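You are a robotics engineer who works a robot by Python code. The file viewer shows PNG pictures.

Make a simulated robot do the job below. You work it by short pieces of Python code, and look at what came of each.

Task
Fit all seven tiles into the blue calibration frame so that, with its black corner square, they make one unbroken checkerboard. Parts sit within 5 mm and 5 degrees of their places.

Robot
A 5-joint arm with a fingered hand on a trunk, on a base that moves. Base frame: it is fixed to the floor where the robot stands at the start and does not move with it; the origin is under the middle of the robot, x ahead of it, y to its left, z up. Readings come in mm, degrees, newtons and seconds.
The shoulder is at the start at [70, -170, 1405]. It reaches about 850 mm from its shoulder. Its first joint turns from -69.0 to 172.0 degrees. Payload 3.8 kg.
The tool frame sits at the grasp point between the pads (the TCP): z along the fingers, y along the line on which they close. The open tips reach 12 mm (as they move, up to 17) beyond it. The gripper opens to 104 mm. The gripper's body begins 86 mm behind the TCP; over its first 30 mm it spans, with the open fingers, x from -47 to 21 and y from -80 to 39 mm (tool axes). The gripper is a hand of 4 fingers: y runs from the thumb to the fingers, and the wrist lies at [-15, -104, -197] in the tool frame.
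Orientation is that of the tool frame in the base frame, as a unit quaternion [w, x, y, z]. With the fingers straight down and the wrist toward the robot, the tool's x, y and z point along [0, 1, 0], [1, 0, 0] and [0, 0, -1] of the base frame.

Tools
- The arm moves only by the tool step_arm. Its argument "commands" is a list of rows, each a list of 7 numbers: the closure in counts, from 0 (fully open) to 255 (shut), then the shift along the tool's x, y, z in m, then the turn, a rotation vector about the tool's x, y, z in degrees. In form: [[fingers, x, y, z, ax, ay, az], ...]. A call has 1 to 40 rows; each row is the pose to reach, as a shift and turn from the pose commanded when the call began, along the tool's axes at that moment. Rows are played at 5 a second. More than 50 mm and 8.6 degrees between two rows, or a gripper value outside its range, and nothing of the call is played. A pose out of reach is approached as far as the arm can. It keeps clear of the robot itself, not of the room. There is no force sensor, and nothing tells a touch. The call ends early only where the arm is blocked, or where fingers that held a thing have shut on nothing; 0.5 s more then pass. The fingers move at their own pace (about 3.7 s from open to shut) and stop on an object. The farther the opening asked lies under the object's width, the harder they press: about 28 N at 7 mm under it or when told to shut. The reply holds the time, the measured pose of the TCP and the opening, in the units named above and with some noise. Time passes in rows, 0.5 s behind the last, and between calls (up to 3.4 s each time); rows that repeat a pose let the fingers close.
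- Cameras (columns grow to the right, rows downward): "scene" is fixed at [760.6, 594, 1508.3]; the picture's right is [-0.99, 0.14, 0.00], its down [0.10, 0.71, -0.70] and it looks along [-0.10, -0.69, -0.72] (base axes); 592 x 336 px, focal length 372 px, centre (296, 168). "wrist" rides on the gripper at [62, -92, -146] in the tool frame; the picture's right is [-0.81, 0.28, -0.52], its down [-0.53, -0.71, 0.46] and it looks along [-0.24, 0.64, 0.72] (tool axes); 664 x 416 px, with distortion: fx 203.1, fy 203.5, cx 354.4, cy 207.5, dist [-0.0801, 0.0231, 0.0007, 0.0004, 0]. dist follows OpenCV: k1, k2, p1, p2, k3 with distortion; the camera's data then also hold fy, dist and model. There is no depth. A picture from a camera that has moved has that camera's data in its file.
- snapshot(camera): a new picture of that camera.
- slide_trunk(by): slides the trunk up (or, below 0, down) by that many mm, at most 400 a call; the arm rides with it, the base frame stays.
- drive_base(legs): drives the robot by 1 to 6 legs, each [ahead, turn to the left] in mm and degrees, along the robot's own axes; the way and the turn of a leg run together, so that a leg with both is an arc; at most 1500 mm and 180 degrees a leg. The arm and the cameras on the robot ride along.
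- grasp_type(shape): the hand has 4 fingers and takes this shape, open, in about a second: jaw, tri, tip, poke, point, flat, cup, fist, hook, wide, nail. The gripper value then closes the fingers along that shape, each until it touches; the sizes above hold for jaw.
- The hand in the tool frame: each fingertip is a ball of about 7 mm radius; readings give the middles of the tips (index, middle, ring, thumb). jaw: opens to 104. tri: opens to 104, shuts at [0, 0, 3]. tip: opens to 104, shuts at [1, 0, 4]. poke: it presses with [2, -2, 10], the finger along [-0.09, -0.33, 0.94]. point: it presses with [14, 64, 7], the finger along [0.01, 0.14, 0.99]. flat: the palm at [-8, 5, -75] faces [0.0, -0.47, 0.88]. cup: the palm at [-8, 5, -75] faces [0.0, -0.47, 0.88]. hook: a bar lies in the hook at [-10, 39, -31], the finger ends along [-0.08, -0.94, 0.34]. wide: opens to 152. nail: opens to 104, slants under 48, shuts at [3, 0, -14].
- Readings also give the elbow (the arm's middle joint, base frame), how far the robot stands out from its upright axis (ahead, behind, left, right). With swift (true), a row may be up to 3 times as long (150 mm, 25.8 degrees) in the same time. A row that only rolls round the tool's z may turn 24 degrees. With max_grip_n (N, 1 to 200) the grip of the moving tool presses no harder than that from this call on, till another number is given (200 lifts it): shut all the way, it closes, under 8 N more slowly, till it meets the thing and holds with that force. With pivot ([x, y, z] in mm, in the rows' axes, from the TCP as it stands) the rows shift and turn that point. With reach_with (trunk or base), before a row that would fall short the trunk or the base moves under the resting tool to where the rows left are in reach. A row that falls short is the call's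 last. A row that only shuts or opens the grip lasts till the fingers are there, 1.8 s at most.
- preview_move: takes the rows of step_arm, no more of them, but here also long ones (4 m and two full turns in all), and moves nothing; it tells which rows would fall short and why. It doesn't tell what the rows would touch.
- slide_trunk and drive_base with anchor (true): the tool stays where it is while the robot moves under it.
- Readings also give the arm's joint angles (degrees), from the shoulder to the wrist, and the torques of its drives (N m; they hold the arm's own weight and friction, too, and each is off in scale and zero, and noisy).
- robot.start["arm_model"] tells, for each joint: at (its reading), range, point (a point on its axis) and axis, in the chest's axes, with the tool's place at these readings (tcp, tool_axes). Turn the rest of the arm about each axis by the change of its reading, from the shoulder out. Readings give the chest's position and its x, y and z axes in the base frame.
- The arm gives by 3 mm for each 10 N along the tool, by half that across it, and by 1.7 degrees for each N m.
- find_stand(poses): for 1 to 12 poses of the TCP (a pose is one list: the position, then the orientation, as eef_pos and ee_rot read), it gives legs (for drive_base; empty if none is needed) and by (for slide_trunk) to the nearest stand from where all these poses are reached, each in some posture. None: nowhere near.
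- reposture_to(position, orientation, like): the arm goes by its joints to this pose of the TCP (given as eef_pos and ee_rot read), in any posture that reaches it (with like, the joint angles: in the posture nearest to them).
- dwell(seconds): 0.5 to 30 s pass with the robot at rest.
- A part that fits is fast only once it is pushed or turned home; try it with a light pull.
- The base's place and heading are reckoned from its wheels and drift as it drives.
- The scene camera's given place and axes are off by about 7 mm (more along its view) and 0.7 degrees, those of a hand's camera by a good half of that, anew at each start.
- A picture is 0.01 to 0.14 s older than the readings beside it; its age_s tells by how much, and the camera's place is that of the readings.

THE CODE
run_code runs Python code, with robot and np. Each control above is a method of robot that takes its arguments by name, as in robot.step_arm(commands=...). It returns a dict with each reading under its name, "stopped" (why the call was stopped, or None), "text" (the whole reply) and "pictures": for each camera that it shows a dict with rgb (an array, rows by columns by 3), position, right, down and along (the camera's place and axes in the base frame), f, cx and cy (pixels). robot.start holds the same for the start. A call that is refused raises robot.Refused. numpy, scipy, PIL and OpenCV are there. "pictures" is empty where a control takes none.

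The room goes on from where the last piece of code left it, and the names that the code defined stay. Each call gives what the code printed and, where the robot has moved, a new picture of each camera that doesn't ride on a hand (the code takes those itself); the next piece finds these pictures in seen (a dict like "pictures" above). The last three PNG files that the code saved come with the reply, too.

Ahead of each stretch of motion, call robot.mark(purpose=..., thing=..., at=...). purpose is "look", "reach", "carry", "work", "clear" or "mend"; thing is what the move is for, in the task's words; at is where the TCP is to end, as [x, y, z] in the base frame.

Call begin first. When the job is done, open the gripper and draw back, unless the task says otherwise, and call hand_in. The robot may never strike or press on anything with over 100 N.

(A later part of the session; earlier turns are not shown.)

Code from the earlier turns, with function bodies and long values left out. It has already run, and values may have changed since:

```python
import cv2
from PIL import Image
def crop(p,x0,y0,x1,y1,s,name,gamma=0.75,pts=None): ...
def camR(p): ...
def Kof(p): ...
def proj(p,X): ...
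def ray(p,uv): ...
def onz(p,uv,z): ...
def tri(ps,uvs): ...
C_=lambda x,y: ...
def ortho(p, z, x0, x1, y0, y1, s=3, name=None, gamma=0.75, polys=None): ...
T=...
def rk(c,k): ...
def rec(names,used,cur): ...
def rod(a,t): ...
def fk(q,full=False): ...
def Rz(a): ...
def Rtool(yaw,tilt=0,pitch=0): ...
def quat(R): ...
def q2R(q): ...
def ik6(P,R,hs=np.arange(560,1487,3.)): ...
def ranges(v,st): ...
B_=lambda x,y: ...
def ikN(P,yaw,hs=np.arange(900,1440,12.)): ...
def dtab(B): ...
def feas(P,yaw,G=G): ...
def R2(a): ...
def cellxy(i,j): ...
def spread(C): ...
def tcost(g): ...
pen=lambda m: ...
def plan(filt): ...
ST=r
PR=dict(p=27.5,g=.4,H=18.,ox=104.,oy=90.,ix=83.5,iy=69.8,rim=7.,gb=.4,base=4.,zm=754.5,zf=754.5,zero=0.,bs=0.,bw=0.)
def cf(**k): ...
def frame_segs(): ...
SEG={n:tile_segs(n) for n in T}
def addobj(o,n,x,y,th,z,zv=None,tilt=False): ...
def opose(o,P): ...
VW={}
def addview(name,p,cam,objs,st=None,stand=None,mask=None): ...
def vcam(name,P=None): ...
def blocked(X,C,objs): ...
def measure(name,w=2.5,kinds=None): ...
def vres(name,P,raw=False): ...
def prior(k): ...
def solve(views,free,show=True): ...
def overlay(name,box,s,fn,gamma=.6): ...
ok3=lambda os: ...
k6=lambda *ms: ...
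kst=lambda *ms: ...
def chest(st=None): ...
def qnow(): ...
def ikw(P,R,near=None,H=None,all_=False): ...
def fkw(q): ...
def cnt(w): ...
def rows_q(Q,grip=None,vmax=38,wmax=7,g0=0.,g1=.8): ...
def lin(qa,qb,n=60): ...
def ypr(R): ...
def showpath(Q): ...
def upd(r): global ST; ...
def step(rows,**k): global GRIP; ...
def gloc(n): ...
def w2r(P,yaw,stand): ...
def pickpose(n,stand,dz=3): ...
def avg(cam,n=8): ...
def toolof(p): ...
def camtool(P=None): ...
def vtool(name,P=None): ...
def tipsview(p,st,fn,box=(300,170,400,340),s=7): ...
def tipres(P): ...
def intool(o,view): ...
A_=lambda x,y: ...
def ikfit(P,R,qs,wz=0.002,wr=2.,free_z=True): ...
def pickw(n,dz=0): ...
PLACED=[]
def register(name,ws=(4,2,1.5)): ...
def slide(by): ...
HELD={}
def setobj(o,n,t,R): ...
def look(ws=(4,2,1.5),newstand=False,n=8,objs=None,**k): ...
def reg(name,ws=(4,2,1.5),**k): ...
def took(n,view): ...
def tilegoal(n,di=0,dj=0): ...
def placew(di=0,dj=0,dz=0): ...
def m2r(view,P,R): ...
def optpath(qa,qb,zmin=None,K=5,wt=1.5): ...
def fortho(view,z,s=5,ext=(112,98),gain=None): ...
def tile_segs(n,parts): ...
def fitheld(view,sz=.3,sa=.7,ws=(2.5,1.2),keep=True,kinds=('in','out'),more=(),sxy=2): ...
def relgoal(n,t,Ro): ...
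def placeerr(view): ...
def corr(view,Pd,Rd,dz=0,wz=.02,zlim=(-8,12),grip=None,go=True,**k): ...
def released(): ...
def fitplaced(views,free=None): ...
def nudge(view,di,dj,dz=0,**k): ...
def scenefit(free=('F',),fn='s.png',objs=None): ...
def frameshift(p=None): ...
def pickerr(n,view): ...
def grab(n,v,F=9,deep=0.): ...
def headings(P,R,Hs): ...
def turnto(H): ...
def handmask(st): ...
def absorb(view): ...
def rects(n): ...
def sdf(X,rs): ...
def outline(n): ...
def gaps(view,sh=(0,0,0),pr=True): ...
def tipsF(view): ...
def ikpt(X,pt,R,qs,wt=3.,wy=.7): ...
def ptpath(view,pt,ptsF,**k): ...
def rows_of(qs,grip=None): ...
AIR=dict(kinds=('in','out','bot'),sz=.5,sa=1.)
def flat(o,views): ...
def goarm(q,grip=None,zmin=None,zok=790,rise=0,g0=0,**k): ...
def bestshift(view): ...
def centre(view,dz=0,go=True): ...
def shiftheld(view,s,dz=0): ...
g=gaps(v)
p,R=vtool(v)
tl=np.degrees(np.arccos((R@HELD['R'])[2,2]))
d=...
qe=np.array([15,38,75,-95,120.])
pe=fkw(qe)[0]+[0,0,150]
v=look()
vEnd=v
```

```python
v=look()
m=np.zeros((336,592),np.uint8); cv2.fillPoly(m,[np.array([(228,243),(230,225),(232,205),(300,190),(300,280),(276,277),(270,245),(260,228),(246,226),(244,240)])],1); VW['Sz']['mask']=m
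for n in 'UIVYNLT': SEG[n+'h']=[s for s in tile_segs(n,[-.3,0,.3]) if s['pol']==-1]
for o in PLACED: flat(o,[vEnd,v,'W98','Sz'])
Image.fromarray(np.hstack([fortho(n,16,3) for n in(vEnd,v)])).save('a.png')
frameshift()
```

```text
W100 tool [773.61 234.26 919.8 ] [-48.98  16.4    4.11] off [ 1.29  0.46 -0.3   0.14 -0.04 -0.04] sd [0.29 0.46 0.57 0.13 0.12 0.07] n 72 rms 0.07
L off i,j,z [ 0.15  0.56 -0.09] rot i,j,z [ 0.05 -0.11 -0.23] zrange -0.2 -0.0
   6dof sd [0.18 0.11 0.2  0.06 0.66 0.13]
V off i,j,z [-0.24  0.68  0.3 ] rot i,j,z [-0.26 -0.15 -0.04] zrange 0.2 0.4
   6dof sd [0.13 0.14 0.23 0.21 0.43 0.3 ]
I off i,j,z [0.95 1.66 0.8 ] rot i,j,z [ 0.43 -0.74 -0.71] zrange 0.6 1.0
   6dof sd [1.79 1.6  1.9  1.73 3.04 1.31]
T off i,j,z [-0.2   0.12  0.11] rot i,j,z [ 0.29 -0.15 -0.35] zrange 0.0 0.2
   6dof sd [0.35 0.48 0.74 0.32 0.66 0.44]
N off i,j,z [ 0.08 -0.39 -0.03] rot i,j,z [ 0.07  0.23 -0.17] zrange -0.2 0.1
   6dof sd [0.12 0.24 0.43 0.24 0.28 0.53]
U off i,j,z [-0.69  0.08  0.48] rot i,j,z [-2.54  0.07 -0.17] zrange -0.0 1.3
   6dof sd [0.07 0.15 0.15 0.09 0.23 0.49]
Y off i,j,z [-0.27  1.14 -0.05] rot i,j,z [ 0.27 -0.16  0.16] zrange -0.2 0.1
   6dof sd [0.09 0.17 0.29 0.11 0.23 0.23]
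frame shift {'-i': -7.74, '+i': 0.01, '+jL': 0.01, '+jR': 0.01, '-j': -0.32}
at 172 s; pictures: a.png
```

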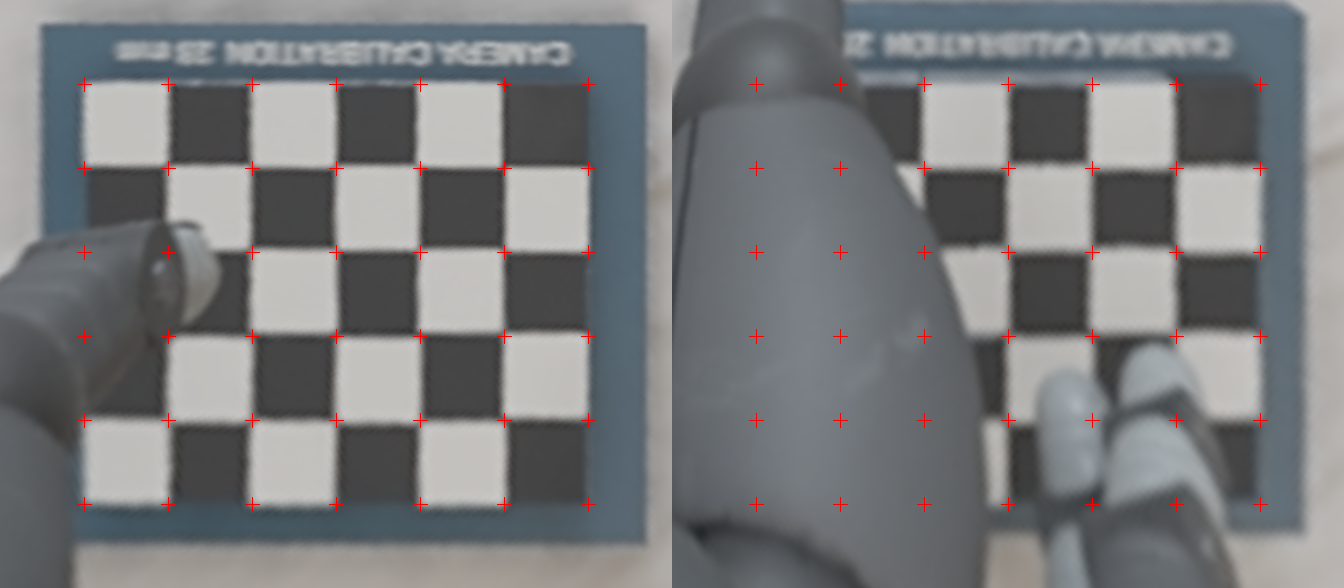

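Request:
hand_in()

```text
Handed in.
```

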